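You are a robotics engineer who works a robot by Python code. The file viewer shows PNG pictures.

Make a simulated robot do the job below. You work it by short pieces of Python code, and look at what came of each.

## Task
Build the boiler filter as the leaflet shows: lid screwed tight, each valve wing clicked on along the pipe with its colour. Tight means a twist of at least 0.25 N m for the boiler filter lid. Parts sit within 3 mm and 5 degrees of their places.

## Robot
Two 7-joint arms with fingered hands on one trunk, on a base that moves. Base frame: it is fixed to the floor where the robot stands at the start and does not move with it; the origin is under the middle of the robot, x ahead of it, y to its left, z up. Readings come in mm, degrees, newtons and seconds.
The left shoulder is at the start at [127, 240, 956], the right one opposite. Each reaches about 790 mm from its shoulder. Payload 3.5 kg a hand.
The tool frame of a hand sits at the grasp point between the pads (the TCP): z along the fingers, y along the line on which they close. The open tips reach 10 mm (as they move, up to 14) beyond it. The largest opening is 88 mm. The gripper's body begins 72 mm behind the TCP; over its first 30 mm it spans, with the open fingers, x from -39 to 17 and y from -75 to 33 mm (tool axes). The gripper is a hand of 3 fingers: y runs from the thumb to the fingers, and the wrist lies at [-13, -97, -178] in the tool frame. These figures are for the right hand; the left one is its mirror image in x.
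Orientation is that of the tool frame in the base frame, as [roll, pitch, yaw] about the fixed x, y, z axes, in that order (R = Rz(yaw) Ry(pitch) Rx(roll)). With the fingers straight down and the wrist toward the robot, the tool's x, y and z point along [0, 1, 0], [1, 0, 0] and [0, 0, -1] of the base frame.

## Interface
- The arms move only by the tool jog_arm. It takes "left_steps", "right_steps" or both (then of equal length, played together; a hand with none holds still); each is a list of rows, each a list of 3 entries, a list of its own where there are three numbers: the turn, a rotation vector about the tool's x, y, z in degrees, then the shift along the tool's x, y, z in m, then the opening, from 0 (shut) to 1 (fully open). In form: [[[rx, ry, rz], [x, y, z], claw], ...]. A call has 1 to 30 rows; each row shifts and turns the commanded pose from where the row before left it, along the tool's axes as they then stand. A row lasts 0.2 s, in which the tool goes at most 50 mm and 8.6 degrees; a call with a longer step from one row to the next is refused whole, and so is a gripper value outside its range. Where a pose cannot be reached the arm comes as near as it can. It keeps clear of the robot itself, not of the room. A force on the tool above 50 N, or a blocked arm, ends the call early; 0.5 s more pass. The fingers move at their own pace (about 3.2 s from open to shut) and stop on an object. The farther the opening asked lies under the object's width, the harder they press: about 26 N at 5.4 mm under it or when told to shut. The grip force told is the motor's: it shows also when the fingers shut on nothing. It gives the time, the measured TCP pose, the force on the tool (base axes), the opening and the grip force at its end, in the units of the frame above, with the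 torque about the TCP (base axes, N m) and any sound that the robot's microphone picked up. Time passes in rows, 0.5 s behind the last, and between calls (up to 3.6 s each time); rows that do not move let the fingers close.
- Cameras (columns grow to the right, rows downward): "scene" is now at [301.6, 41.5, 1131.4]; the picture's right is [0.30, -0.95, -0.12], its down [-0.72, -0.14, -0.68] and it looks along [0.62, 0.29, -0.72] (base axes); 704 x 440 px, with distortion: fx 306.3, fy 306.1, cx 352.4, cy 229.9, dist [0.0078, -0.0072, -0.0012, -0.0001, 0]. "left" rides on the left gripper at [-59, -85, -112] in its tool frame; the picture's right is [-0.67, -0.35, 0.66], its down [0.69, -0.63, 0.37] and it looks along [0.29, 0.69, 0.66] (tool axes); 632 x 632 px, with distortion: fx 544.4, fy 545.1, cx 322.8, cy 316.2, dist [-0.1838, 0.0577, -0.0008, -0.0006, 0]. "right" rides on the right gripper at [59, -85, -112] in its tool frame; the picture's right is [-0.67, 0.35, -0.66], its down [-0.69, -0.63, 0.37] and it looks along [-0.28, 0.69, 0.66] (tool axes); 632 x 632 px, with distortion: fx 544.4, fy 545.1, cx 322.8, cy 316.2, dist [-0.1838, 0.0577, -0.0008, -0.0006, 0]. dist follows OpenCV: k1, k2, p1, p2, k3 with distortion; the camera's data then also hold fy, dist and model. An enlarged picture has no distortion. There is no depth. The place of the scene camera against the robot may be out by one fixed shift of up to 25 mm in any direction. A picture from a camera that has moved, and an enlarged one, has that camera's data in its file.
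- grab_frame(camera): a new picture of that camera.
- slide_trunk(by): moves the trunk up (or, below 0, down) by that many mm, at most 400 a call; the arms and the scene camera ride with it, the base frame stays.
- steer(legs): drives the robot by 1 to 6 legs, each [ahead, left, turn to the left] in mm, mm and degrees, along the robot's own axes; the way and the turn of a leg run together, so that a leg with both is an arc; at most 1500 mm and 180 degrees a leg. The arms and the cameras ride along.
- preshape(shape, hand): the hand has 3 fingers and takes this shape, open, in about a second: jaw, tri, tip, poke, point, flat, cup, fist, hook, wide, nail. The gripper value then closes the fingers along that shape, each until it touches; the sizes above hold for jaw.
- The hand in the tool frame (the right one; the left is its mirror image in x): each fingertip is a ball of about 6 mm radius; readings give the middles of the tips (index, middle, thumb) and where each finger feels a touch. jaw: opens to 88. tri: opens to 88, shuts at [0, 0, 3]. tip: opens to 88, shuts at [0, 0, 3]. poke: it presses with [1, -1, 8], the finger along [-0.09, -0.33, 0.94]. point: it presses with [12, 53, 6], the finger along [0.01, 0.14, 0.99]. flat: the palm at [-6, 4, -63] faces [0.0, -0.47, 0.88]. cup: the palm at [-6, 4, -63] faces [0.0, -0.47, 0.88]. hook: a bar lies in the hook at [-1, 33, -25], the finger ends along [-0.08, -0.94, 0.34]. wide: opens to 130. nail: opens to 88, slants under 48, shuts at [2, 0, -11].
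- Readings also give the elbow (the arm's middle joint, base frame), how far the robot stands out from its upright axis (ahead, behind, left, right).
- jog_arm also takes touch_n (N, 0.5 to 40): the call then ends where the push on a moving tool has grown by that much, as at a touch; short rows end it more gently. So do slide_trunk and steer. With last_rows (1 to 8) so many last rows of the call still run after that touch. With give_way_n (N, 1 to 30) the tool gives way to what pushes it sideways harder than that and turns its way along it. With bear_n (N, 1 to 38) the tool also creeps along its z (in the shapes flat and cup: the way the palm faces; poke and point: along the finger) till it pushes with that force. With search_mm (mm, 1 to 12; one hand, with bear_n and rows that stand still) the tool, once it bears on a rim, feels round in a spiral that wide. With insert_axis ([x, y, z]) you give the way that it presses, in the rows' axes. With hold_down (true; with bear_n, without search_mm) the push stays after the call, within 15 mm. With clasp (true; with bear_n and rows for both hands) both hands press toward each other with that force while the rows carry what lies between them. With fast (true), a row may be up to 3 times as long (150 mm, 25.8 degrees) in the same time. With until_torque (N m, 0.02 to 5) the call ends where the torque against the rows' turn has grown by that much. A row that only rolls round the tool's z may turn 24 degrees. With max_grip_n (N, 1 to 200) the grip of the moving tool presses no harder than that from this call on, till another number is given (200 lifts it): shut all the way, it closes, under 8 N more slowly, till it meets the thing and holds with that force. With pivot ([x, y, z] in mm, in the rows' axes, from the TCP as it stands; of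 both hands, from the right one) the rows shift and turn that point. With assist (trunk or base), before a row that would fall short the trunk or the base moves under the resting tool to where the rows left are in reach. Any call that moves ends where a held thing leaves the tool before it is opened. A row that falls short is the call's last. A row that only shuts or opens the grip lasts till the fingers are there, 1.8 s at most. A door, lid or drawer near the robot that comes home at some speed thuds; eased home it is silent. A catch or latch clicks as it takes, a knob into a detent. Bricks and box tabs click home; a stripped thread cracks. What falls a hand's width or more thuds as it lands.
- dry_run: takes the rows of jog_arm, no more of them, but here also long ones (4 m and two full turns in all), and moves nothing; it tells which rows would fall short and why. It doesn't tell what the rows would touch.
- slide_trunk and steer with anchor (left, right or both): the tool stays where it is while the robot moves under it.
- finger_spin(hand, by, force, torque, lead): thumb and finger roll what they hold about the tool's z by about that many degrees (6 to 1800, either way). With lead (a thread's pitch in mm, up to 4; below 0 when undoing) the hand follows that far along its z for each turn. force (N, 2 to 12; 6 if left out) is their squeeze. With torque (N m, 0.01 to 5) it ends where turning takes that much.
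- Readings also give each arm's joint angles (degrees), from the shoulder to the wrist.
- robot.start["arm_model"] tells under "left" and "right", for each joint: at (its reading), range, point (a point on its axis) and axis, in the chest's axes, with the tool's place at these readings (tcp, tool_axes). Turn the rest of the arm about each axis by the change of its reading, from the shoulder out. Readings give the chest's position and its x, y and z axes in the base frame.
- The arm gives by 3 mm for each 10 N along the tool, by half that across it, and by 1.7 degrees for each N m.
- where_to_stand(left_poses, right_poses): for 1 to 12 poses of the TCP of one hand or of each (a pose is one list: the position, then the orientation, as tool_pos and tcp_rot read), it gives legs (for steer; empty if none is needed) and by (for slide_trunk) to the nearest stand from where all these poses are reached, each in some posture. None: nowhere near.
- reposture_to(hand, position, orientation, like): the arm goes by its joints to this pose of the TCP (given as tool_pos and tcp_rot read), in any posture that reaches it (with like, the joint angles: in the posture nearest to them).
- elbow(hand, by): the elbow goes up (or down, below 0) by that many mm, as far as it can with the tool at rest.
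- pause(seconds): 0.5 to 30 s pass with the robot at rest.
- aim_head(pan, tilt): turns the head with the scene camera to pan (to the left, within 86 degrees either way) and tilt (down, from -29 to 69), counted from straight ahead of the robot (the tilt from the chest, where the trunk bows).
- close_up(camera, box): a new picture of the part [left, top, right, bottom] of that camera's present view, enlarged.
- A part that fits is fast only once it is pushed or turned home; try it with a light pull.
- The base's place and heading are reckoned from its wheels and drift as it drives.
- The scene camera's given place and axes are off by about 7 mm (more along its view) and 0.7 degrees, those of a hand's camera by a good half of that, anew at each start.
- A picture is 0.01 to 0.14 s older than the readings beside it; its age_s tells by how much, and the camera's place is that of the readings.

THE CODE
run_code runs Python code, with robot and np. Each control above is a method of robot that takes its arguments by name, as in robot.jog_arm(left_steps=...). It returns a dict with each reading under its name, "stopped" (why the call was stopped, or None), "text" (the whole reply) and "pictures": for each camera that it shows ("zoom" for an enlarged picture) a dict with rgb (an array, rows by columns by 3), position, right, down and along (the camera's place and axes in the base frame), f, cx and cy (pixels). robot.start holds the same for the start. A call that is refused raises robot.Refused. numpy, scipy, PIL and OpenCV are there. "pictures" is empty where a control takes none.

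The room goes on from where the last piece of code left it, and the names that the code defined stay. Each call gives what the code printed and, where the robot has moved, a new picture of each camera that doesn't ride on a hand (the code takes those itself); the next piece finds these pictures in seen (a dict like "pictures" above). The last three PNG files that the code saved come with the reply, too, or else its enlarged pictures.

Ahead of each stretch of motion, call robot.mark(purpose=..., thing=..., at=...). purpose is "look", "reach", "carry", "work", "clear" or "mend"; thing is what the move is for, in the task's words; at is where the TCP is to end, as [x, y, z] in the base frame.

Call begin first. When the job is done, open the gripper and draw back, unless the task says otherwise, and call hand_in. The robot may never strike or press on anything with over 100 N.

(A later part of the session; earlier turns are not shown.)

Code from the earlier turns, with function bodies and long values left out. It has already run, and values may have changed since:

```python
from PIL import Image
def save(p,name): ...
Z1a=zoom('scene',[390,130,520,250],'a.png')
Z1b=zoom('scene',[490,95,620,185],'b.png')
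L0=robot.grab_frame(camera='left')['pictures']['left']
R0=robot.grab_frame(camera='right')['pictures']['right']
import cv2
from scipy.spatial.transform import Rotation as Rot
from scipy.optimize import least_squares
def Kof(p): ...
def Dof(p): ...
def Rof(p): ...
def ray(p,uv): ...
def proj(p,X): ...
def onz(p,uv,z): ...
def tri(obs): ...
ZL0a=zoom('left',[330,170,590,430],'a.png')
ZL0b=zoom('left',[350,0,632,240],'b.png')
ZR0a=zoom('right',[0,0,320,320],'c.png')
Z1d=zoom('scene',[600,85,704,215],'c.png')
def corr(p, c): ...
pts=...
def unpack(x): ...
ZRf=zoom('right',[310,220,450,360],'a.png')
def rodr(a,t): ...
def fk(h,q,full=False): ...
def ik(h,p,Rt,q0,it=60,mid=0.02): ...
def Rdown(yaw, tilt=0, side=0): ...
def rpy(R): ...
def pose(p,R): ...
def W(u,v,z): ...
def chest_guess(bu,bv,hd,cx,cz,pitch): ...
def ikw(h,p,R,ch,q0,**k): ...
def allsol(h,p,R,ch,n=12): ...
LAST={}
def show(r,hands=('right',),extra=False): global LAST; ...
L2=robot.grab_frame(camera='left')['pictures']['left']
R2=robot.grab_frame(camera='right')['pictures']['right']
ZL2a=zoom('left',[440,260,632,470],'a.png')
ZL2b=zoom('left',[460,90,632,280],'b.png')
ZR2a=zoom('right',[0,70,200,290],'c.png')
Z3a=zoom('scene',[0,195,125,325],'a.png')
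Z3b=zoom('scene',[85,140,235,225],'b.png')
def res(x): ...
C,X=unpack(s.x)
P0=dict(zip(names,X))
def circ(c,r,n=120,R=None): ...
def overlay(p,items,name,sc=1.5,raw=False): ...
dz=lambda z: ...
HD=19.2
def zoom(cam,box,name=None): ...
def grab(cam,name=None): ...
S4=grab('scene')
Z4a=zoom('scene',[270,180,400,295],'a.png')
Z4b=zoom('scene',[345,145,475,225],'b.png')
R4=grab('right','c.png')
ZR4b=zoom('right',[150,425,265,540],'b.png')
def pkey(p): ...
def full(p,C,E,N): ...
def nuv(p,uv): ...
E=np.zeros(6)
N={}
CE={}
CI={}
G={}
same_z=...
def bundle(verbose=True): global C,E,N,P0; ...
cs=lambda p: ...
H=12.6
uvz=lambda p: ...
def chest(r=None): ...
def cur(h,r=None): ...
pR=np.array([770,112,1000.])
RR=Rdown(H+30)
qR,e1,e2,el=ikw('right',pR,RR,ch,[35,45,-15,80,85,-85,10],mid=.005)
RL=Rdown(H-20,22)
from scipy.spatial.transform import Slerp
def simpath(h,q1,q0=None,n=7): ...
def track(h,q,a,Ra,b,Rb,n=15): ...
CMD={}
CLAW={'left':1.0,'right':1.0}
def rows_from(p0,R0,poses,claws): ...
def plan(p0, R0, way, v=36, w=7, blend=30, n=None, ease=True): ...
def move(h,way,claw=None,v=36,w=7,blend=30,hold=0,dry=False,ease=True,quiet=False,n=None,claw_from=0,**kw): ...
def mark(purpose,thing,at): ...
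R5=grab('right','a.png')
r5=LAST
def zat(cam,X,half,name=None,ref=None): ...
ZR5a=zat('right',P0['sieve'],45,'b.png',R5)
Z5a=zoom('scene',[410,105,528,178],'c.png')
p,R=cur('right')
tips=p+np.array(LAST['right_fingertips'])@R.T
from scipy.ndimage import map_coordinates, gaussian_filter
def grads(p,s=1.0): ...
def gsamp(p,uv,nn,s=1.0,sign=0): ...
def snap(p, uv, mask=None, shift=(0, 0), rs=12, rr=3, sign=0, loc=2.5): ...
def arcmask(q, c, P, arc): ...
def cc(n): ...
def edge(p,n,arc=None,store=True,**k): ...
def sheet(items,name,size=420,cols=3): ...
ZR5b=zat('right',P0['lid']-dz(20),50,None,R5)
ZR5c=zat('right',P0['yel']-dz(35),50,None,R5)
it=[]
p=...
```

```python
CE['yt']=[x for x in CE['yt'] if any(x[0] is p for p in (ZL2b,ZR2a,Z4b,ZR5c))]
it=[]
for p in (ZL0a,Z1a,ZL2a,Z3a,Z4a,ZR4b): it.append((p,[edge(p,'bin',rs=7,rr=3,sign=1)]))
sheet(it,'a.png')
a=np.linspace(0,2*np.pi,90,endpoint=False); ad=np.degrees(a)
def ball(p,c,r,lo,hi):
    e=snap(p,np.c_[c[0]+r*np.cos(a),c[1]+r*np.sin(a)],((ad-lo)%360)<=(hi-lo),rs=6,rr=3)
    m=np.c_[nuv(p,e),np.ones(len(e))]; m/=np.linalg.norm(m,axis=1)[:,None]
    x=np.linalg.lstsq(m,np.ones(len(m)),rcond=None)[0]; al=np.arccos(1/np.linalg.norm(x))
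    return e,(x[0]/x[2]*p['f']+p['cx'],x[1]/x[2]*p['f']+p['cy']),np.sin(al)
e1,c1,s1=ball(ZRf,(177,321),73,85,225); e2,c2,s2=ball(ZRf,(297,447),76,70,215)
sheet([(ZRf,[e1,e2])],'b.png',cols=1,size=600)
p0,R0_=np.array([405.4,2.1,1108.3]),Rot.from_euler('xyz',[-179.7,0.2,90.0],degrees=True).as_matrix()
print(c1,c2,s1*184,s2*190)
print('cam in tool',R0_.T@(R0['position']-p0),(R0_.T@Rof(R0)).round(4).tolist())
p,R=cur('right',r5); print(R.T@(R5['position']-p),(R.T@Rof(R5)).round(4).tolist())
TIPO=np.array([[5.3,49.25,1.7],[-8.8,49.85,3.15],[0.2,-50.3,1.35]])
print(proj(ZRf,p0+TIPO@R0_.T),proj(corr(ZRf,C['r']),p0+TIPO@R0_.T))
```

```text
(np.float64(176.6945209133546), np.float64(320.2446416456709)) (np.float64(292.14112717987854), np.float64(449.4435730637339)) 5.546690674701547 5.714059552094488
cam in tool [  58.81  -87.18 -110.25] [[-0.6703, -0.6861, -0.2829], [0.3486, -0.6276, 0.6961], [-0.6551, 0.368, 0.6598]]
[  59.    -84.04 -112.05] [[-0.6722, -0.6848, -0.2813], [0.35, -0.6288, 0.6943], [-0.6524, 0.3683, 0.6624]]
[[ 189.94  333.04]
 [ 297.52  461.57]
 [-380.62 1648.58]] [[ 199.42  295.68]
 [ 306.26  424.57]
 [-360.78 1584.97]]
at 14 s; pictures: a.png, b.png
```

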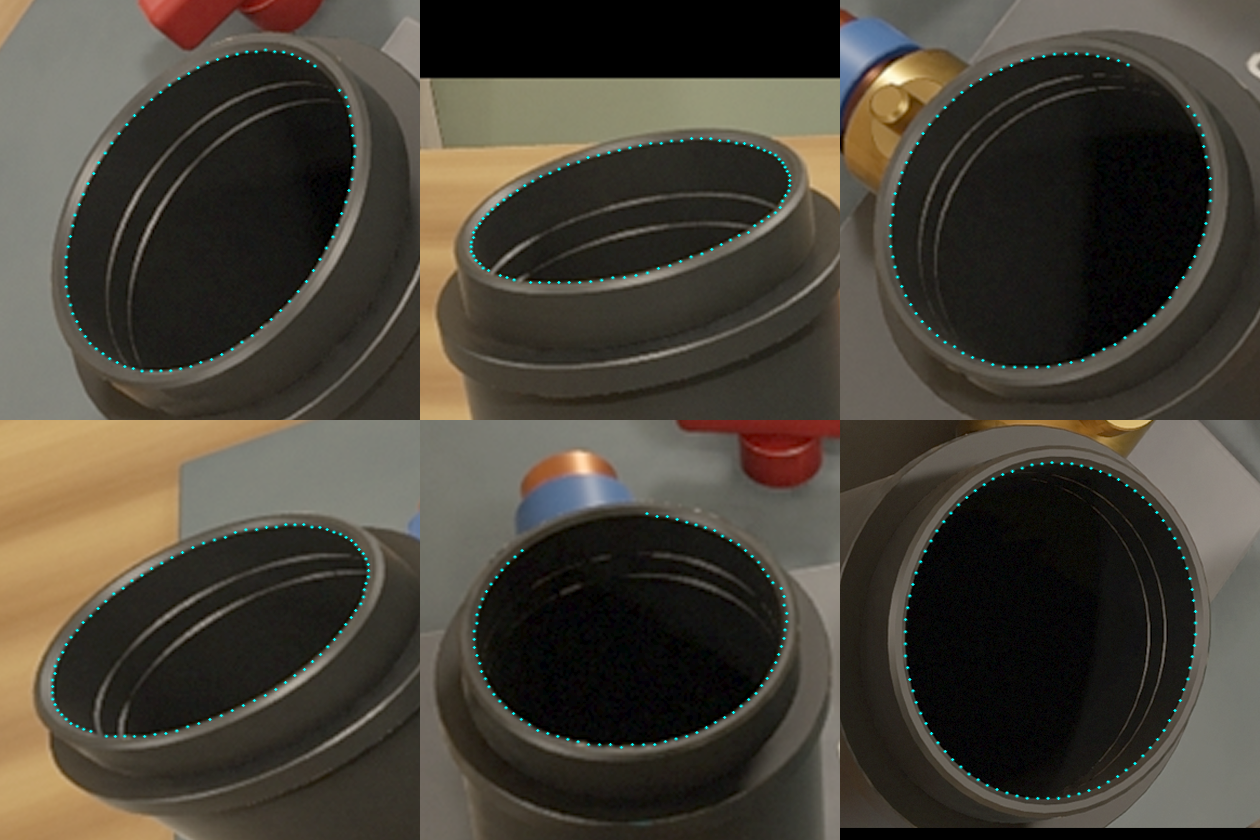

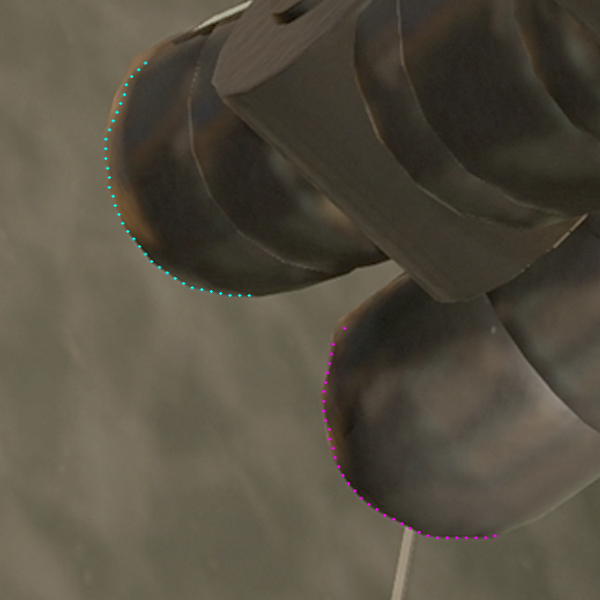

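```python
rd={'R0':(R0,[405.4,2.1,1108.3],[-179.7,0.2,90.0]),'R2':(R2,[407.7,2.1,1336.2],[-179.7,0.0,90.0]),'R4':(R4,[495.9,481.2,1339.2],[-179.9,-0.2,109.2]),'R5':(R5,[769.3,112.1,999.4],[179.9,0.2,132.6]),
'L0':(L0,[406.1,387.3,1121.3],[180.0,0.1,89.9]),'L2':(L2,[407.2,388.0,1349.0],[180.0,0.1,90.0])}
L5=grab('left'); rd['L5']=(L5,LAST['left_tool_pos'],LAST['left_tcp_rot'])
for k,(p,t,e) in rd.items():
    R=Rot.from_euler('xyz',e,degrees=True).as_matrix(); sx=1 if k[0]=='R' else -1
    print(k,R.T@(p['position']-t),'world diff',p['position']-t-R@[59*sx,-85,-112],Rot.from_matrix(R.T@Rof(p)).as_euler('xyz',degrees=True))
r=robot.grab_frame(camera='right'); print(r['text'],list(r.keys()))
```

```text
R0 [  58.81  -87.18 -110.25] world diff [-2.19 -0.19 -1.74] [ 29.15  40.93 152.52]
R2 [  58.2   -86.68 -111.25] world diff [-1.69 -0.8  -0.74] [ 29.07  40.94 152.45]
R4 [  60.78  -84.84 -110.54] world diff [-0.44  1.74 -1.45] [ 29.02  40.99 152.46]
R5 [  59.    -84.04 -112.05] world diff [0.71 0.65 0.06] [ 29.07  40.72 152.49]
L0 [ -58.24  -85.2  -110.7 ] world diff [-0.2   0.76 -1.3 ] [  28.98  -41.05 -152.56]
L2 [ -58.19  -86.2  -111.2 ] world diff [-1.2  0.8 -0.8] [  29.08  -41.1  -152.54]
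L5 [ -56.82  -85.21 -112.7 ] world diff [-0.92  1.99  0.7 ] [  28.91  -40.94 -152.54]
taken ['stopped', 'text', 'taken', 'pictures']
at 14 s; pictures: none, as the robot has not moved
```

```python
print(S4['position'],Z5a['position'],Rot.from_matrix(Rof(S4).T@Rof(Z5a)).as_rotvec(degrees=True))
MT={'r':(np.array([59,-85,-112.]),Rot.from_euler('xyz',[29.04,40.96,152.51],degrees=True).as_matrix()),'l':(np.array([-59,-85,-112.]),Rot.from_euler('xyz',[29.04,-40.96,-152.51],degrees=True).as_matrix())}
TOOL={pkey(p):(np.array(t,float),Rot.from_euler('xyz',e,degrees=True).as_matrix()) for p,t,e in rd.values()}
MIX=0.0
def base(p):
    if p['cam']=='s' or MIX==0 or pkey(p) not in TOOL: return p
    t,R=TOOL[pkey(p)]; q=dict(p); m=MT[p['cam']]
    q['position']=(1-MIX)*p['position']+MIX*(t+R@m[0]); A=Rof(p)
    q['right'],q['down'],q['along']=(A@Rot.from_rotvec(MIX*Rot.from_matrix(A.T@R@m[1]).as_rotvec()).as_matrix()).T
    return q
def intool(p,CC=None):
    q=dict(p); m=MT[p['cam']]; q['position']=m[0]; q['right'],q['down'],q['along']=m[1].T
    return corr(q,(CC or C)[p['cam']])
def full(p,C,E,N):
    q=corr(base(p),C[p['cam']])
    n=N.get(pkey(p))
    if n is not None: q=corr(q,n)
    if p.get('ep',0)==0:
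        R=Rot.from_rotvec(np.radians(E[:3])).as_matrix(); o=np.array([600,300,850.])
        q['position']=R@(q['position']-o)+o+E[3:]
        for k in('right','down','along'): q[k]=R@q[k]
    return q
KN=[(ZRf,c1,TIPO[0],'tool',.5),(ZRf,c2,TIPO[1],'tool',.5)]
p,R=cur('right',r5)
KN+=[(Z5a,(151,204),p+R@TIPO[0],'base',1.0),(Z5a,(396,333),p+R@TIPO[2],'base',1.0)]
for n in ('sieve','lid','body','ring'): pts.pop(n,None)
NS=np.array([.06,.06,.06,.8,.8,.8])
def bundle(verbose=True):
    global C,E,N,P0
    names=list(pts); cn=[n for n in CI if CE.get(n)]; gn=sorted({CI[n]['g'] for n in cn})
    pics={}
    for n in names:
        for p,uv in pts[n]: pics[pkey(p)]=p
    for n in cn:
        for p,uv in CE[n]: pics[pkey(p)]=p
    for o in KN: pics[pkey(o[0])]=o[0]
    ks=list(pics)
    po=[(i,pkey(p),nuv(p,uv)[0],p['f']/(2.5 if 'dist' not in p else 1.)) for i,n in enumerate(names) for p,uv in pts[n]]
    co=[(i,gn.index(CI[n]['g']),pkey(p),np.c_[nuv(p,uv[::3]),np.ones(len(uv[::3]))],p['f']) for i,n in enumerate(cn) for p,uv in CE[n]]
    ko=[(p,pkey(p),nuv(p,uv)[0],X,fr,sg) for p,uv,X,fr,sg in KN]
    x0=np.r_[C['s'],C['l'],C['r'],E,np.concatenate([N.get(k,np.zeros(6)) for k in ks]),np.concatenate([P0[n] if n in P0 else tri([(cs(p),uv) for p,uv in pts[n]])[0] for n in names]),[v for g in gn for v in G[g]],[v for n in cn for v in(CI[n]['z'],CI[n]['r'])]]
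    def un(x):
        i=27+6*len(ks); j=i+3*len(names); k=j+2*len(gn)
        return {'s':x[:9],'l':x[9:15],'r':x[15:21]},x[21:27],dict(zip(ks,x[27:i].reshape(-1,6))),x[i:j].reshape(-1,3),x[j:k].reshape(-1,2),x[k:].reshape(-1,2)
    cache={}
    def f(x):
        C,E,N,X,GG,ZR=un(x); out=[]; Q={}
        for k in ks:
            key=(k,C[k[0]].tobytes(),E.tobytes(),N[k].tobytes())
            if key not in cache:
                q=full(pics[k],C,E,N); cache[key]=(q['position'],np.array([q['right'],q['down'],q['along']]).T)
            Q[k]=cache[key]
        for i,k,m,w in po:
            c=(X[i]-Q[k][0])@Q[k][1]; out.append((c[:2]/c[2]-m)*w)
        for p,k,m,Xk,fr,sg in ko:
            if fr=='tool':
                key=(k[0],C[k[0]].tobytes())
                if key not in cache:
                    q=intool(p,C); cache[key]=(q['position'],np.array([q['right'],q['down'],q['along']]).T)
                o,R=cache[key]
            else: o,R=Q[k]
            c=(Xk-o)@R; out.append((c[:2]-m*c[2])/sg)
        for i,g,k,m,ff in co:
            o,R=Q[k]; d=m@R.T; s=(ZR[i,0]-o[2])/d[:,2]; P=o[:2]+d[:,:2]*s[:,None]-GG[g]; rr=np.linalg.norm(P,axis=1)
            nh=P/rr[:,None]; fs=1/np.sqrt(1+((nh*d[:,:2]).sum(1)/d[:,2])**2)
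            out.append((rr-ZR[i,1])*fs/np.hypot(s/ff*.6,.12)*np.sqrt(min(1,6/len(m))))
        out+=[C['s'][:3]/.45,C['s'][3:6]/5,C['s'][6:]/12]
        for k in 'lr': out+=[C[k][:3]/.35,C[k][3:]/3]
        out+=[E/np.array([.1,.1,1,10,10,.5])]
        for k in ks: out.append(N[k]/NS)
        P=dict(zip(names,X))
        out.append([(P[a][2]-P[b][2])/.2 for a,b in same_z if a in P and b in P])
        return np.concatenate(out)
    s=least_squares(f,x0,loss='soft_l1',f_scale=2,max_nfev=20)
    C,E,N,X,GG,ZR=un(s.x); P0.update(zip(names,X))
    for g,v in zip(gn,GG): G[g]=v
    for n,v in zip(cn,ZR): CI[n]['z'],CI[n]['r']=v
    print(C,'E',E,'cost',round(float(2*s.cost),1))
    if verbose:
        print({n:P0[n].round(1).tolist() for n in names})
    for n in cn: print(n,G[CI[n]['g']],round(CI[n]['z'],2),round(CI[n]['r'],2),len(CE[n]))
    return s
for MIX in (1.0,0.0,0.5):
    print('MIX',MIX); s=bundle(MIX==.5)
for k in N: print(k,N[k])
```

```text
[ 236.5  355.8 1398.2] [ 237.7  357.3 1398.4] [-0.05  0.07 -0.05]
MIX 1.0
{'s': array([  0.34,  -0.38,   0.52,   2.04,   0.66,  -2.69,   5.13, -13.21,   1.85]), 'l': array([-0.05,  0.06,  0.1 , -1.97, -0.29,  0.98]), 'r': array([-0.42,  0.06, -0.08, -1.41,  1.57, -1.57])} E [0.03 0.01 0.27 2.55 5.98 0.2 ] cost 104.4
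sv [773.98 107.77] 924.89 27.11 6
knob [787.13 293.33] 927.74 22.75 7
yt [813.41 176.11] 936.81 11.05 4
bin [637.1  394.17] 945.26 27.86 6
MIX 0.0
{'s': array([  0.35,  -0.43,   0.49,   1.62,   0.94,  -2.72,   4.38, -13.65,   1.41]), 'l': array([-0.03,  0.14,  0.03, -1.29, -0.43, -0.01]), 'r': array([-0.44,  0.12, -0.11, -1.56,  1.49, -1.72])} E [ 0.03 -0.    0.25  3.73  6.68  0.23] cost 97.7
sv [773.93 108.65] 924.24 27.12 6
knob [786.95 294.3 ] 927.2 22.75 7
yt [813.32 177.01] 936.2 11.04 4
bin [636.81 395.05] 944.7 27.86 6
MIX 0.5
{'s': array([  0.35,  -0.41,   0.51,   1.82,   0.8 ,  -2.7 ,   4.76, -13.43,   1.63]), 'l': array([-0.04,  0.1 ,  0.07, -1.63, -0.36,  0.49]), 'r': array([-0.43,  0.09, -0.1 , -1.49,  1.53, -1.65])} E [0.03 0.   0.26 3.14 6.33 0.21] cost 99.5
{'yel': [812.8, 176.0, 935.9], 'bFL': [697.6, 170.9, 834.7], 'bFR': [714.7, 92.9, 834.7], 'bNL': [666.6, 163.9, 834.6], 'bNR': [683.6, 85.8, 834.7], 'cupY': [813.2, 176.2, 857.3], 'stemR': [569.1, 379.5, 896.5], 'pipeR': [524.7, 370.1, 863.0], 'plNR': [551.7, 314.6, 838.4], 'plNL': [526.8, 431.5, 838.5], 'plFR': [747.5, 358.2, 838.5], 'matNL': [427.7, 438.0, 826.1], 'matNR': [523.2, 8.9, 826.1], 'matFR': [933.0, 100.5, 826.1], 'stemB': [705.9, 409.8, 896.5], 'plFL': [722.2, 473.8, 838.4], 'wingR': [792.3, 373.9, 852.3], 'wingB': [512.6, 138.2, 855.0]}
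sv [773.95 108.21] 924.56 27.11 6
knob [787.03 293.82] 927.47 22.75 7
yt [813.36 176.56] 936.51 11.04 4
bin [636.95 394.61] 944.98 27.86 6
('l', np.float64(320.8), np.float64(329.4), np.float64(1232.1)) [-0.02 -0.01  0.02 -0.19 -0.12  0.54]
('r', np.float64(318.8), np.float64(61.3), np.float64(1218.8)) [-0.01  0.    0.02  0.    0.19 -0.12]
('s', np.float64(268.0), np.float64(99.0), np.float64(1152.9)) [ 0.03 -0.    0.01  0.1  -0.18  0.04]
('s', np.float64(301.6), np.float64(41.5), np.float64(1131.4)) [-0.01 -0.01 -0.01  0.05  0.16 -0.26]
('l', np.float64(321.0), np.float64(330.0), np.float64(1460.3)) [ 0.01  0.01 -0.01  0.07  0.1  -0.5 ]
('r', np.float64(321.6), np.float64(60.3), np.float64(1447.9)) [-0.02 -0.01 -0.03  0.02  0.73 -0.51]
('s', np.float64(117.9), np.float64(-32.4), np.float64(1398.1)) [ 0.03 -0.04 -0.   -0.96 -0.79  0.28]
('s', np.float64(236.5), np.float64(355.8), np.float64(1398.2)) [-0.03  0.01 -0.    0.28  0.58 -0.04]
('r', np.float64(396.1), np.float64(510.4), np.float64(1450.1)) [ 0.02  0.    0.02 -0.04 -0.35  0.24]
('r', np.float64(667.1), np.float64(98.8), np.float64(1111.1)) [-0.01  0.01 -0.01  0.01  0.13  0.22]
('s', np.float64(237.7), np.float64(357.3), np.float64(1398.4)) [-0.01  0.03  0.01  0.47  0.21 -0.08]
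at 14 s; pictures: none, as the robot has not moved
```

```python
ch=chest()
for tgt,tl,q0 in ((W(600,400,1110),10,[50,50,-50,125,70,-100,90]),(W(590,400,1090),10,[50,50,-50,125,70,-100,90]),(W(590,420,1100),5,[40,60,-40,125,70,-80,70])):
    qL,e1,e2,el=ikw('left',tgt,Rdown(H-15,tl),ch,q0,mid=.002); print(qL,e1,e2); simpath('left',qL)
    q,e1,e2,el=track('left',qL,tgt,Rdown(H-15,tl),W(624,289,848),RL); print('  then',q,e1,uvz(el))
print(uvz(P0['plNL']),uvz(P0['plNR']),uvz(P0['plFL']),uvz(cc('bin')))
```

```text
[  70.21   42.94  -48.91  130.75   82.39 -114.51  104.64] 2.570751080828237e-13 2.564905280164218e-14
0.0 tcp [ 543.  745. 1353.] dev 0 wr [ 444.  746. 1530.] el [ 183.  788. 1417.] z [ 0.  0. -1.]
0.17 tcp [ 538.  787. 1280.] dev 85 wr [ 449.  792. 1462.] el [ 185.  830. 1354.] z [-0.  -0.1 -1. ]
0.33 tcp [ 555.  778. 1202.] dev 142 wr [ 476.  790. 1389.] el [ 214.  853. 1289.] z [-0.1 -0.2 -1. ]
0.5 tcp [ 585.  722. 1141.] dev 161 wr [ 511.  740. 1329.] el [ 265.  853. 1232.] z [-0.1 -0.2 -1. ]
0.67 tcp [ 613.  631. 1107.] dev 141 wr [ 534.  652. 1292.] el [ 331.  830. 1192.] z [-0.1 -0.1 -1. ]
0.83 tcp [ 623.  518. 1099.] dev 84 wr [ 527.  546. 1275.] el [ 400.  783. 1173.] z [ 0.  -0.1 -1. ]
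1.0 tcp [ 600.  400. 1110.] dev 0 wr [ 481.  445. 1268.] el [ 458.  715. 1174.] z [ 0.2 -0.  -1. ]
  then [ 48.56  20.48 -78.56  99.02   9.62 -73.33  98.95] 1.4210854715202004e-14 [ 414.26  630.14 1021.63]
[  67.33   42.65  -50.65  133.09   78.96 -114.7   105.92] 1.676941070798811e-13 3.303466101100894e-14
0.0 tcp [ 543.  745. 1353.] dev 0 wr [ 444.  746. 1530.] el [ 183.  788. 1417.] z [ 0.  0. -1.]
0.17 tcp [ 538.  789. 1274.] dev 90 wr [ 451.  792. 1457.] el [ 185.  830. 1354.] z [-0.  -0.1 -1. ]
0.33 tcp [ 553.  780. 1191.] dev 150 wr [ 478.  789. 1379.] el [ 213.  853. 1288.] z [-0.1 -0.1 -1. ]
0.5 tcp [ 581.  724. 1126.] dev 169 wr [ 511.  737. 1316.] el [ 263.  854. 1229.] z [-0.1 -0.2 -1. ]
0.67 tcp [ 607.  632. 1088.] dev 147 wr [ 531.  648. 1275.] el [ 328.  830. 1185.] z [-0.1 -0.1 -1. ]
0.83 tcp [ 614.  519. 1078.] dev 88 wr [ 520.  543. 1256.] el [ 395.  784. 1162.] z [ 0. -0. -1.]
1.0 tcp [ 590.  400. 1090.] dev 0 wr [ 471.  445. 1248.] el [ 453.  718. 1159.] z [ 0.2 -0.  -1. ]
  then [ 48.87  20.54 -78.88  99.03   9.73 -73.41  99.37] 2.4158453015843406e-13 [ 415.36  630.21 1022.8 ]
[  70.48   47.46  -49.48  131.24   87.78 -112.1   103.14] 1.8433072698190993e-13 1.4269612319255453e-14
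0.0 tcp [ 543.  745. 1353.] dev 0 wr [ 444.  746. 1530.] el [ 183.  788. 1417.] z [ 0.  0. -1.]
0.17 tcp [ 538.  784. 1282.] dev 80 wr [ 448.  790. 1464.] el [ 184.  828. 1358.] z [-0.  -0.1 -1. ]
0.33 tcp [ 552.  774. 1207.] dev 132 wr [ 473.  788. 1394.] el [ 210.  851. 1296.] z [-0.1 -0.2 -1. ]
0.5 tcp [ 579.  720. 1147.] dev 149 wr [ 506.  742. 1335.] el [ 259.  854. 1242.] z [-0.1 -0.2 -1. ]
0.67 tcp [ 603.  634. 1110.] dev 128 wr [ 529.  660. 1297.] el [ 322.  835. 1203.] z [-0.1 -0.1 -1. ]
0.83 tcp [ 610.  529. 1097.] dev 76 wr [ 525.  559. 1278.] el [ 389.  794. 1184.] z [-0.  -0.1 -1. ]
1.0 tcp [ 590.  420. 1100.] dev 0 wr [ 485.  461. 1269.] el [ 448.  734. 1185.] z [ 0.1 -0.  -1. ]
  then [ 48.13  20.38 -78.11  99.01   9.47 -73.21  98.37] 1.803155319699033e-13 [ 412.71  630.02 1020.01]
[608.2  306.16 838.45] [607.05 186.68 838.43] [808.19 304.82 838.44] [707.69 246.16 944.98]
at 14 s; pictures: none, as the robot has not moved
```

```python
pHold=W(626,289,847)
mark('reach','filter base plate (to steady it)',pHold)
r=robot.preshape(shape='poke',hand='left'); show(r,('left',))
tgt=W(600,400,1110); Rt=Rdown(H-15,10)
r=robot.reposture_to(hand='left',position=[float(x) for x in tgt],orientation=[float(x) for x in rpy(Rt)],like=[68,38,-46,131,80,-117,102]); show(r,('left','right'),True)
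CMD['left']=(tgt,Rt)
CLAW['left']=0.0
move('left',[(W(605,300,1000),RL),(pHold+dz(30),RL)],dry=True)
```

```text
t 15.3 stopped: None
  left pos [372.6, 848.4, 1350.2] rot [179.7, 0.0, 109.1] F [0.0, -0.2, 0.3] T [-0.02, -0.01, -0.01] open 0.0 grip 0.0
   tips [[-0.9, 3.6, 3.2], [8.9, -3.1, -34.2], [-10.1, 0.4, -31.0]] q [10.3, 128.2, 20.9, 94.3, 146.2, -88.1, 45.6] elbow [7.9, 812.8, 1419.2]
t 18.7 stopped: None
  left pos [499.1, 521.0, 1110.7] rot [170.1, -0.1, 87.8] F [-0.8, -0.2, 0.5] T [-0.03, -0.03, 0.01] open 0.0 grip 0.0
   tips [[-1.5, -0.5, 2.6], [7.8, -2.4, -40.6], [-4.7, -2.3, -34.4]] q [67.3, 39.8, -45.3, 131.6, 84.0, -121.0, 105.7] elbow [298.2, 793.1, 1155.8]
  right pos [770.0, 110.3, 1000.9] rot [179.9, 0.1, 132.6] F [-0.3, -0.3, 0.7] T [0.0, 0.04, -0.02] open 87.9 grip 0.1
   tips [[5.5, 49.5, 1.4], [-8.3, 49.9, 3.4], [0.0, -50.5, 1.2]] q [31.8, 60.2, -5.3, 80.6, 97.4, -85.7, 5.2] elbow [439.8, -48.9, 1106.7]
  trunk travel left (down, up) [-298.0, 156.0]
  robot x, y, heading [117.1, 348.8, 19.2]
  stands out [605.0, 256.0, 424.0, 565.0]
  chest position [108.1, 347.1, 1223.3]
  chest axes [[0.942, 0.3285, -0.0686], [-0.3292, 0.9443, 0.0011], [0.0652, 0.0216, 0.9976]]
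  head pan, tilt [-20.1, 49.0]
10 every row is in reach
left fingertips at the last pose, as now bent (base frame): [[548.0, 416.0, 875.0], [531.0, 429.0, 913.0], [533.0, 415.0, 908.0]]
at 19 s; pictures: scene
```

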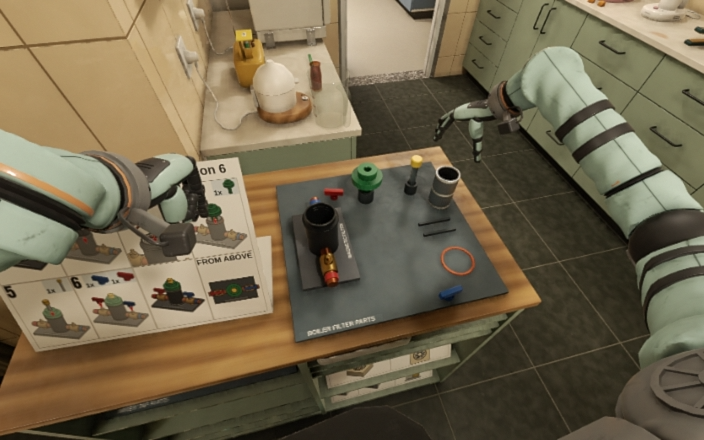

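```python
def reg(p,cam):
    p['cam']=cam[0]; p['hd']=HD; p['ep']=1
    if cam!='scene': TOOL[pkey(p)]=cur(cam)
    p['rd']=LAST
    return p
def zoom(cam,box,name=None):
    p=reg(robot.close_up(camera=cam,box=[float(x) for x in box])['pictures']['zoom'],cam)
    if name: save(p,name)
    return p
def grab(cam,name=None):
    p=reg(robot.grab_frame(camera=cam)['pictures'][cam],cam)
    if name: save(p,name)
    return p
R6=grab('right'); L6=grab('left','a.png')
print(R5['position'],R6['position'],Rot.from_matrix(Rof(R5).T@Rof(R6)).as_rotvec(degrees=True))
ZR6a=zat('right',cc('sv'),45,None,R6)
def fitc(q,e,z):
    P=np.array([onz(q,uv,z) for uv in e])[:,:2]; x=np.linalg.lstsq(np.c_[2*P,np.ones(len(P))],(P**2).sum(1),rcond=None)[0]
    return np.r_[x[:2],np.sqrt(x[2]+x[0]**2+x[1]**2)]
e6=edge(ZR6a,'sv',rs=12,sign=-1); e5=[e for p,e in CE['sv'] if p is ZR5a][0]
for MIX in (0,1):
    print(MIX,fitc(corr(base(ZR5a),C['r']),e5,924.5),fitc(corr(base(ZR6a),C['r']),e6,924.5))
q=dict(ZR6a); q.update({k:ZR5a[k] for k in('position','right','down','along')}); print('same pose',fitc(corr(q,C['r']),e6,924.5))
MIX=.5
```

```text
[ 667.1   98.8 1111.1] [ 667.3   97.1 1111.8] [-0.04  0.07  0.07]
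0 [773.78 108.83  27.07] [774.43 107.87  27.19]
1 [774.   107.8   27.16] [775.36 106.99  27.36]
same pose [773.66 109.63  27.08]
at 19 s; pictures: a.png
```

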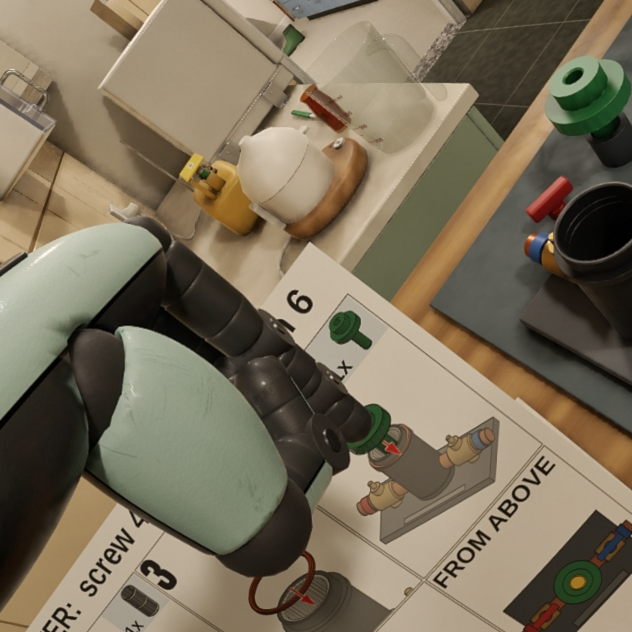

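```python
ZL6a=zat('left',cc('knob'),45,None,L6); edge(ZL6a,'knob',rs=20,rr=4)
ZL6b=zat('left',P0['wingR'],45,None,L6)
def move2(wl,wr,cl=None,cr=None,vl=36,vr=36,w=7,hold=0,dry=False,blend=40,**kw):
    n=max(len(plan(*CMD['left'],wl,vl,w)),len(plan(*CMD['right'],wr,vr,w)))
    a=plan(*CMD['left'],wl,vl,w,blend,n); b=plan(*CMD['right'],wr,vr,w,blend,n); a+=[a[-1]]*hold; b+=[b[-1]]*hold
    cl=CLAW['left'] if cl is None else cl; cr=CLAW['right'] if cr is None else cr
    A=dict(left_steps=rows_from(*CMD['left'],a,[cl]*len(a)),right_steps=rows_from(*CMD['right'],b,[cr]*len(b)))
    if dry: print(n,robot.dry_run(**A)['text']); return
    r=robot.jog_arm(**A,**kw); CLAW.update(left=cl,right=cr); show(r,('left','right'))
    for h,ps in (('left',a),('right',b)): CMD[h]=ps[-1] if r['stopped'] is None else cur(h,r)
    return r
Rs=Rdown(26); ps_=np.r_[G['sieve'],922.5]-Rs@np.array([-0.7,0,0])
wl=[(W(608,296,1000),RL),(pHold+dz(12),RL)]; wr=[(ps_+dz(35),Rs),(ps_,Rs)]
move2(wl,wr,cr=70/88,dry=True)
mark('reach','sieve',ps_)
r=move2(wl,wr,cr=70/88,vl=32)
R7=grab('right','a.png'); L7=grab('left','b.png'); Z7=zoom('scene',[395,135,513,208],'c.png')
```

```text
10 every row is in reach
left fingertips at the last pose, as now bent (base frame): [[548.0, 417.0, 857.0], [531.0, 429.0, 895.0], [533.0, 416.0, 890.0]]
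right fingertips at the last pose, as now bent (base frame): [[815.0, 135.0, 921.0], [822.0, 123.0, 920.0], [729.0, 87.0, 922.0]]
t 21.5 stopped: None
  left pos [547.7, 418.7, 857.6] rot [158.1, -0.2, 82.9] F [-0.5, 0.6, -0.4] T [-0.01, -0.02, 0.0] open 0.0 grip 0.1
   tips [[-1.5, -0.5, 2.6], [7.8, -2.4, -40.6], [-4.7, -2.3, -34.4]] q [49.8, 21.1, -78.7, 101.2, 11.6, -76.0, 99.9] elbow [275.2, 711.4, 1028.0]
  right pos [774.6, 108.8, 922.3] rot [-179.8, 0.1, 115.9] F [0.9, 0.3, -1.0] T [-0.02, 0.01, -0.04] open 71.2 grip 0.0
   tips [[4.8, 41.7, 2.4], [-8.9, 41.4, 2.7], [0.1, -42.2, 3.0]] q [26.0, 54.9, -8.5, 81.6, 77.1, -73.5, 19.4] elbow [424.1, -42.7, 1073.0]
  * left joints allow a turn about the tool's z of [160.0, -60.0]
  * right joints allow a turn about the tool's z of [140.0, -70.0]
at 22 s; pictures: scene, a.png, b.png, c.png
```

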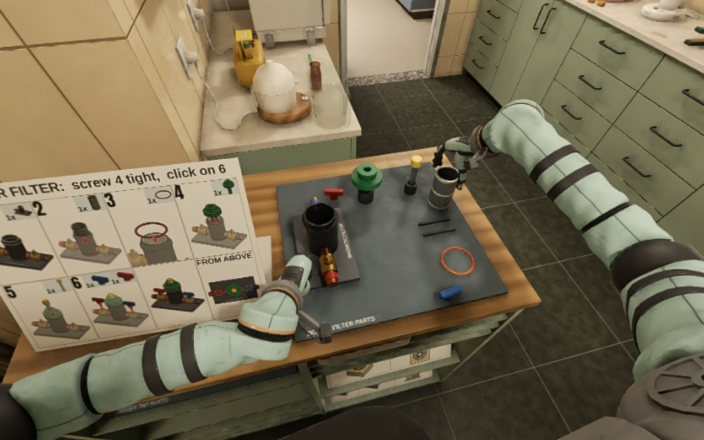

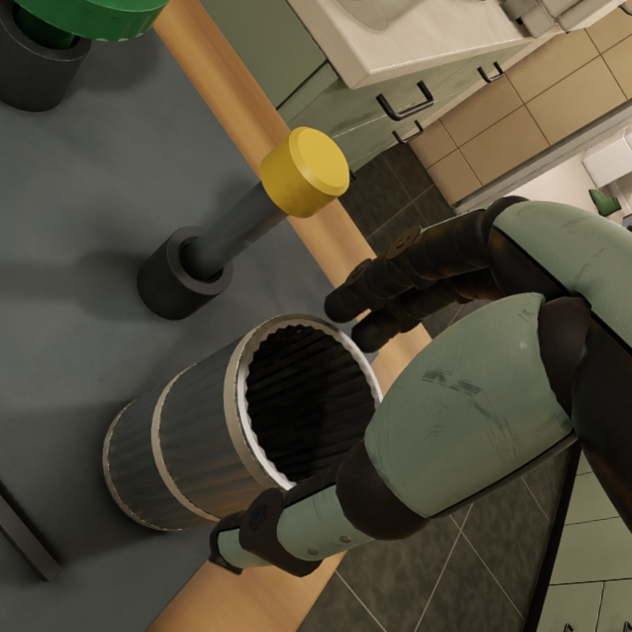

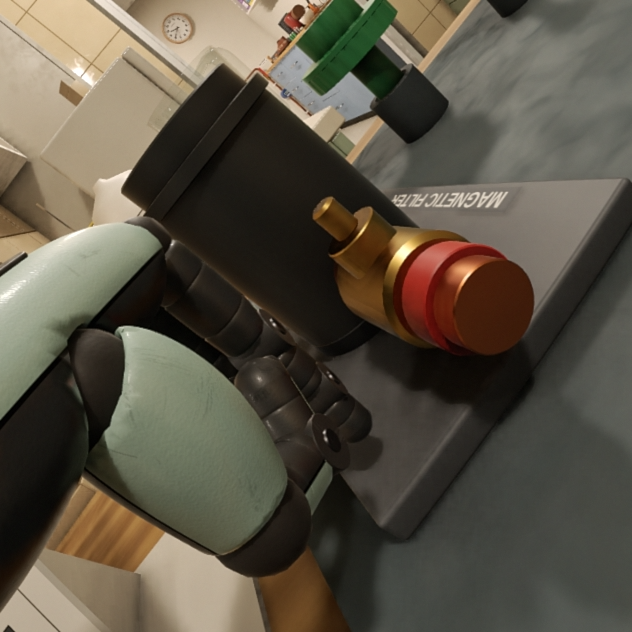

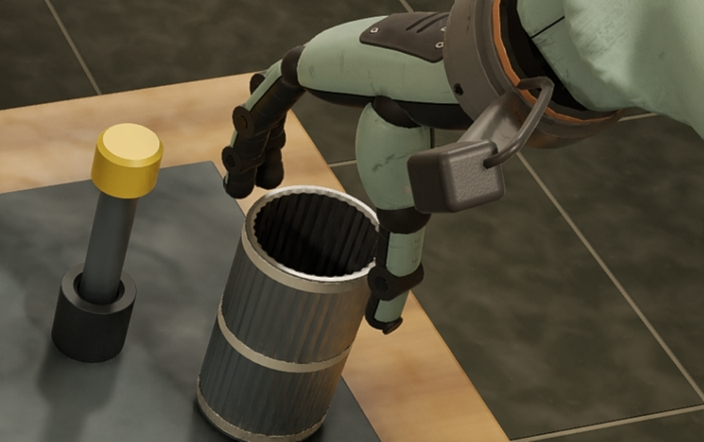

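```python
ZR7a=zat('right',cc('sv')-dz(25),55,None,R7); ZR7b=zat('right',cc('yt'),25,None,R7)
ZL7a=zat('left',P0['stemR'],22,'b.png',L7); ZL7b=zat('left',cc('bin')-dz(5),45,None,L7); ZL7c=zat('left',cc('knob')-dz(35),55,'c.png',L7)
it=[(ZR7a,[edge(ZR7a,'sv',arc=(-200,40),rs=12,rr=4,sign=-1)]),(ZR7b,[edge(ZR7b,'yt',rs=20,rr=3)]),(Z7,[edge(Z7,'sv',arc=(-210,50),rs=6,sign=-1),edge(Z7,'yt',rs=6,rr=1)]),(ZL6a,[e for p,e in CE['knob'] if p is ZL6a])]
sheet(it,'a.png',cols=2,size=450)
for n in ('stemR','pipeR','plNL','plNR'): print(n,proj(cs(L7),P0[n]))
print(proj(cs(ZL7a),P0['stemR']))
```

```text
stemR [[320.06 204.49]]
pipeR [[492.56 304.59]]
plNL [[380.8  529.13]]
plNR [[633.75 176.37]]
[[316.05 322.36]]
at 22 s; pictures: b.png, c.png, a.png
```

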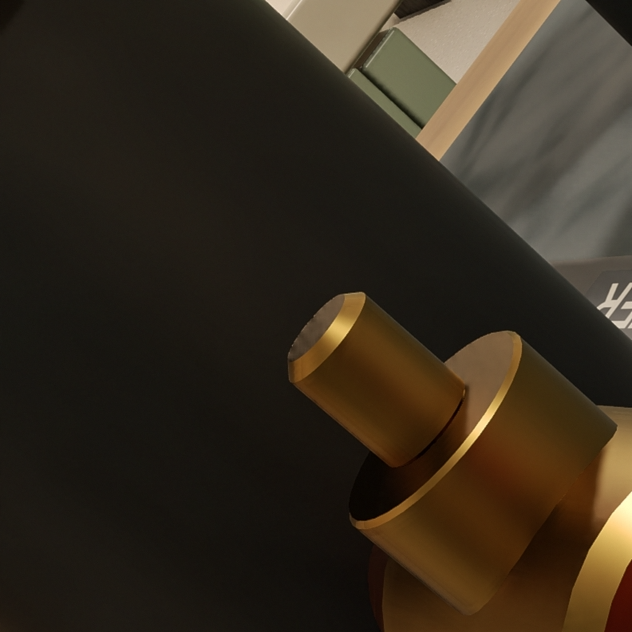

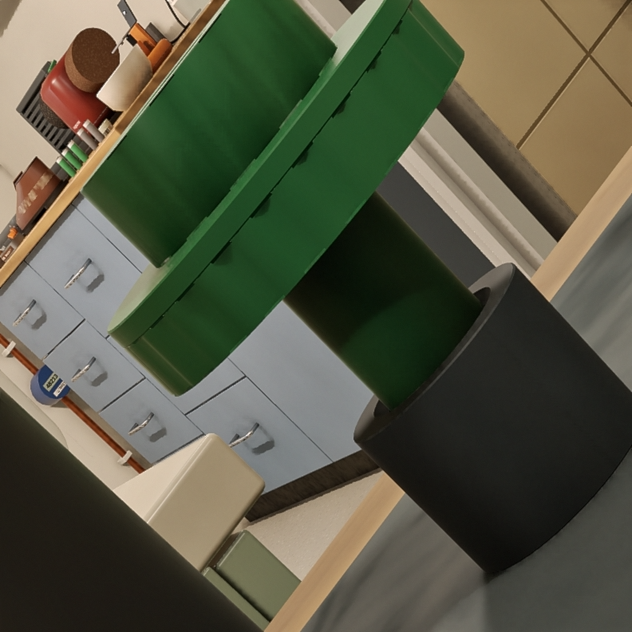

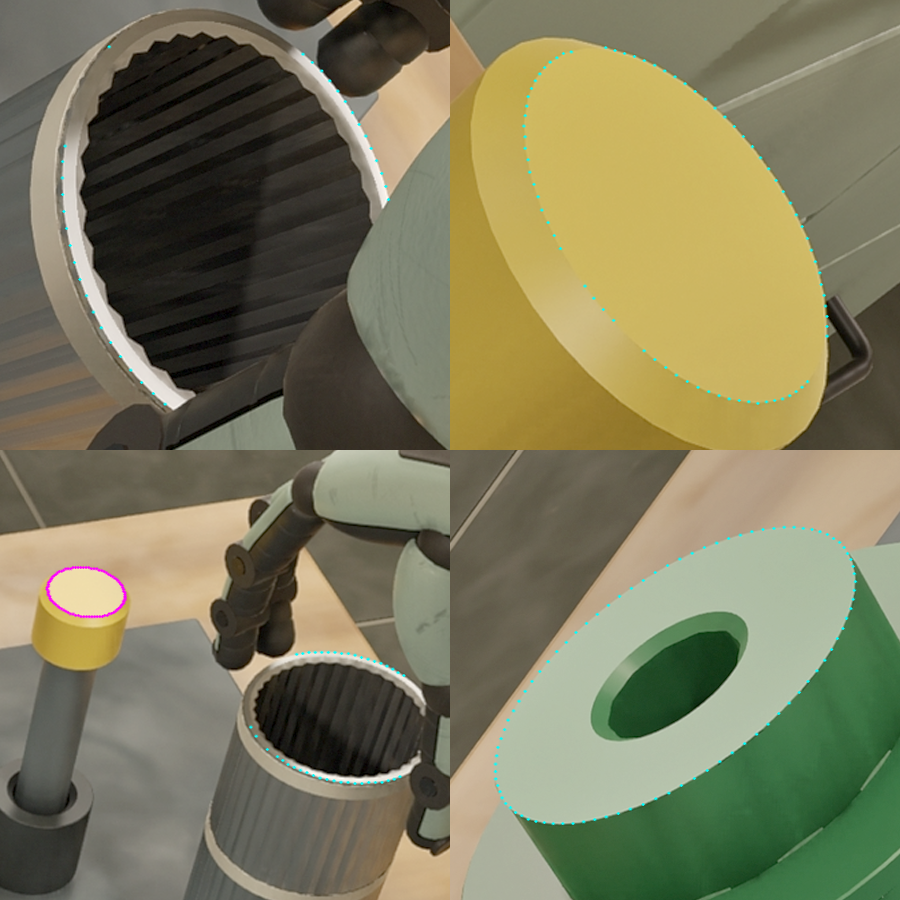

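```python
CE['sv']=[x for x in CE['sv'] if x[0] is not ZR7a and x[0] is not Z7]
pts['stemR'].append((ZL7a,(316,327))); pts['pipeR'].append((L7,(494,307)))
s=bundle(False)
p,R=cur('right'); print('sieve top in tool',R.T@(cc('sv')-p))
mark('work','filter base plate (hold it down)',pHold)
r=move('left',[(pHold+dz(1),RL)],v=6,hold=5,bear_n=8,hold_down=True)
ps_=np.r_[G['sieve'],918.5]-Rs@np.array([-1.0,0,0])
mark('reach','sieve',ps_)
r=move('right',[(ps_,Rs)],claw=0.5,hold=7,max_grip_n=12)
print(r['text'])
R8=grab('right'); ZR8a=zat('right',cc('sv')-dz(35),65,'a.png',R8)
```

```text
{'s': array([  0.34,  -0.4 ,   0.51,   1.92,   0.76,  -2.67,   5.25, -13.64,   1.43]), 'l': array([-0.04,  0.12,  0.08, -1.69, -0.87,  1.03]), 'r': array([-0.41,  0.11, -0.09, -1.52,  1.59, -0.86])} E [ 0.03 -0.02  0.28  3.39  6.59  0.31] cost 105.1
sv [774.89 108.17] 924.47 27.13 7
knob [788.01 293.82] 927.34 22.76 8
yt [814.33 176.54] 936.4 11.03 6
bin [637.88 394.63] 944.8 27.87 6
sieve top in tool [-0.7  -0.02 -2.17]
t 23.6 stopped: None
  left pos [549.8, 419.4, 847.3] rot [157.6, 0.0, 82.7] F [-0.2, -0.8, 8.8] T [-0.06, -0.03, 0.03] open 0.0 grip 0.0
   tips [[-1.5, -0.5, 2.6], [7.8, -2.4, -40.6], [-4.7, -2.3, -34.4]] q [48.9, 20.6, -79.2, 99.1, 9.2, -73.8, 100.0] elbow [269.6, 708.0, 1023.5]
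  * left_mean force [-0.53, -0.42, 9.67]
  * left_still pressing with 8
  * left_touch [[-3.8, 1.1, 9.2], None, None]
  * right_mean force [-0.06, 0.15, -0.29]
  * left joints allow a turn about the tool's z of [160.0, -60.0]
t 25.7 stopped: None
  right pos [774.3, 107.7, 919.0] rot [-179.7, 0.1, 115.9] F [-0.5, -1.2, 0.2] T [-0.03, 0.02, 0.0] open 46.9 grip 12.4
   tips [[4.8, 29.7, 3.4], [-10.1, 28.6, 2.3], [0.2, -31.4, 3.5]] q [26.1, 54.4, -8.8, 80.8, 76.7, -73.0, 18.7] elbow [424.2, -38.2, 1072.2]
  * left_mean force [0.56, -0.73, 7.77]
  * left_still pressing with 8
  * left_touch [[-5.7, 1.1, 9.3], None, None]
  * right_mean force [0.16, -0.02, 0.36]
  * right_touch [[3.9, 24.6, 2.6], [-8.7, 25.5, 3.4], [0.9, -27.8, 3.2]]
  * right joints allow a turn about the tool's z of [140.0, -70.0]
t: 25.7
left_tool_pos: [549.2, 421.1, 847.9]
left_tcp_rot: [157.5, -0.1, 82.8]
left_force: [2.3, 1.1, 9.6]
left_mean force: [0.56, -0.73, 7.77]
left_still pressing with: 8
left_wrist_torque: [-0.02, -0.03, -0.01]
left_opening: 0.0
left_grip_force: 0.0
left_shape: poke
left_fingertips: [[-3.4, -0.4, 1.8], [7.8, -2.4, -40.6], [-4.7, -2.3, -34.4]]
left_touch: [[-5.7, 1.1, 9.3], -, -]
left_joint angles: [48.9, 20.6, -79.2, 99.2, 9.1, -73.9, 100.0]
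left_elbow: [269.6, 708.0, 1023.5]
right_tool_pos: [774.3, 107.7, 919.0]
right_tcp_rot: [-179.7, 0.1, 115.9]
right_force: [-0.5, -1.2, 0.2]
right_mean force: [0.16, -0.02, 0.36]
right_wrist_torque: [-0.03, 0.02, 0.0]
right_opening: 46.9
right_grip_force: 12.4
right_shape: jaw
right_fingertips: [[4.8, 29.7, 3.4], [-10.1, 28.6, 2.3], [0.2, -31.4, 3.5]]
right_touch: [[3.9, 24.6, 2.6], [-8.7, 25.5, 3.4], [0.9, -27.8, 3.2]]
right_joint angles: [26.1, 54.4, -8.8, 80.8, 76.7, -73.0, 18.7]
right_elbow: [424.2, -38.2, 1072.2]
right joints allow a turn about the tool's z of: [140.0, -70.0]
trunk travel left (down, up): [-298.0, 156.0]
robot x, y, heading: [117.1, 348.8, 19.2]
stands out: [601.0, 256.0, 337.0, 547.0]
chest position: [108.1, 346.8, 1223.5]
chest axes: [[0.9421, 0.3285, -0.0676], [-0.3292, 0.9443, 0.0014], [0.0642, 0.021, 0.9977]]
head pan, tilt: [-20.1, 49.0]
at 26 s; pictures: scene, a.png
```

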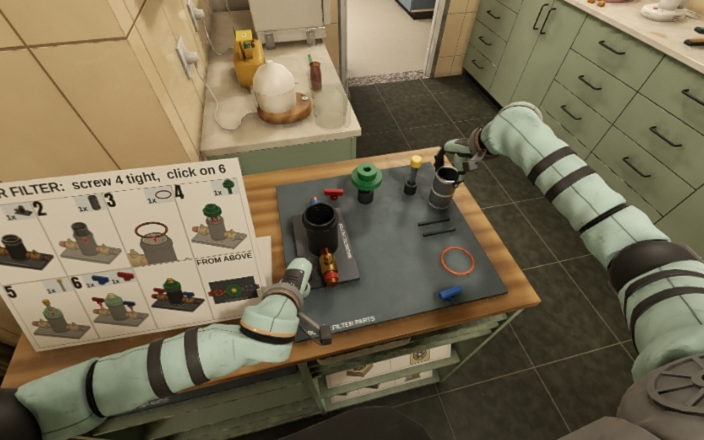

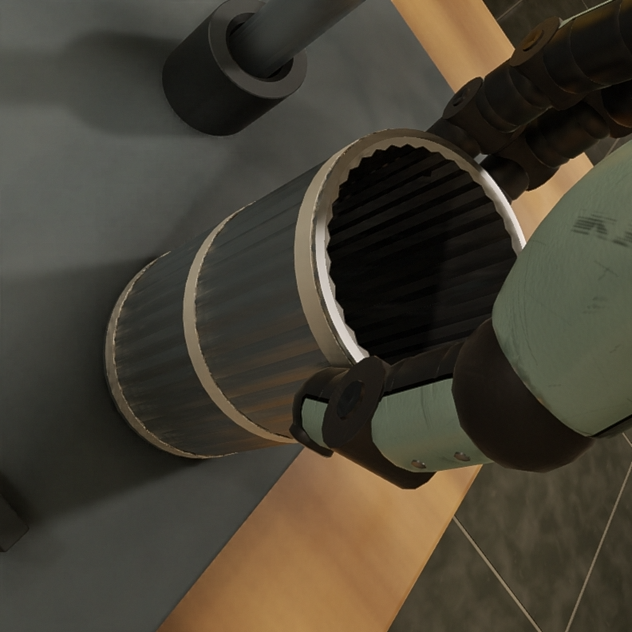

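```python
Ri=Rdown(H+72)
pb=np.r_[G['body'],1046.]-Ri@np.array([-1.0,-0.8,0])
way=[(ps_+dz(70),Rdown(30)),(np.r_[(ps_*.7+pb*.3)[:2],1062],Rdown(48)),(np.r_[(ps_*.05+pb*.95)[:2],1062],Rdown(H+70)),(pb,Ri)]
move('right',way,dry=True,v=30)
mark('carry','sieve',np.r_[G['body'],958])
r=move('right',way,v=30,hold=2,blend=40)
R9=grab('right'); L9=grab('left'); S9=grab('scene')
ZR9=zat('right',cc('bin')+dz(15),55,'a.png',R9); ZL9=zat('left',cc('bin')+dz(10),50,'b.png',L9); ZS9=zat('scene',cc('bin')+dz(45),70,'c.png',S9)
```

```text
16 every row is in reach
right fingertips at the last pose, as now bent (base frame): [[634.0, 425.0, 1043.0], [649.0, 423.0, 1043.0], [634.0, 365.0, 1043.0]]
t 27.2 stopped: stopped in row 6 (right hand): the held thing left the tool; the commanded pose is now the measured one
  right pos [755.8, 148.3, 1022.7] rot [-179.9, 0.1, 128.3] F [-0.3, -0.1, -1.2] T [0.03, -0.02, -0.03] open 41.8 grip 0.1
   tips [[4.8, 26.7, 4.2], [-9.2, 27.7, 3.3], [-0.1, -27.8, 2.7]] q [33.2, 61.4, -8.2, 89.9, 93.6, -87.5, 20.9] elbow [440.6, -54.0, 1115.9]
  * left_still pressing with 8
  * left_touch [[-6.9, -7.8, 4.7], None, None]
  * right joints allow a turn about the tool's z of [100.0, -90.0]
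  * stopped in row 6 (right hand) the held thing left the tool; the commanded pose is now the measured one
at 27 s; pictures: scene, a.png, b.png, c.png
```

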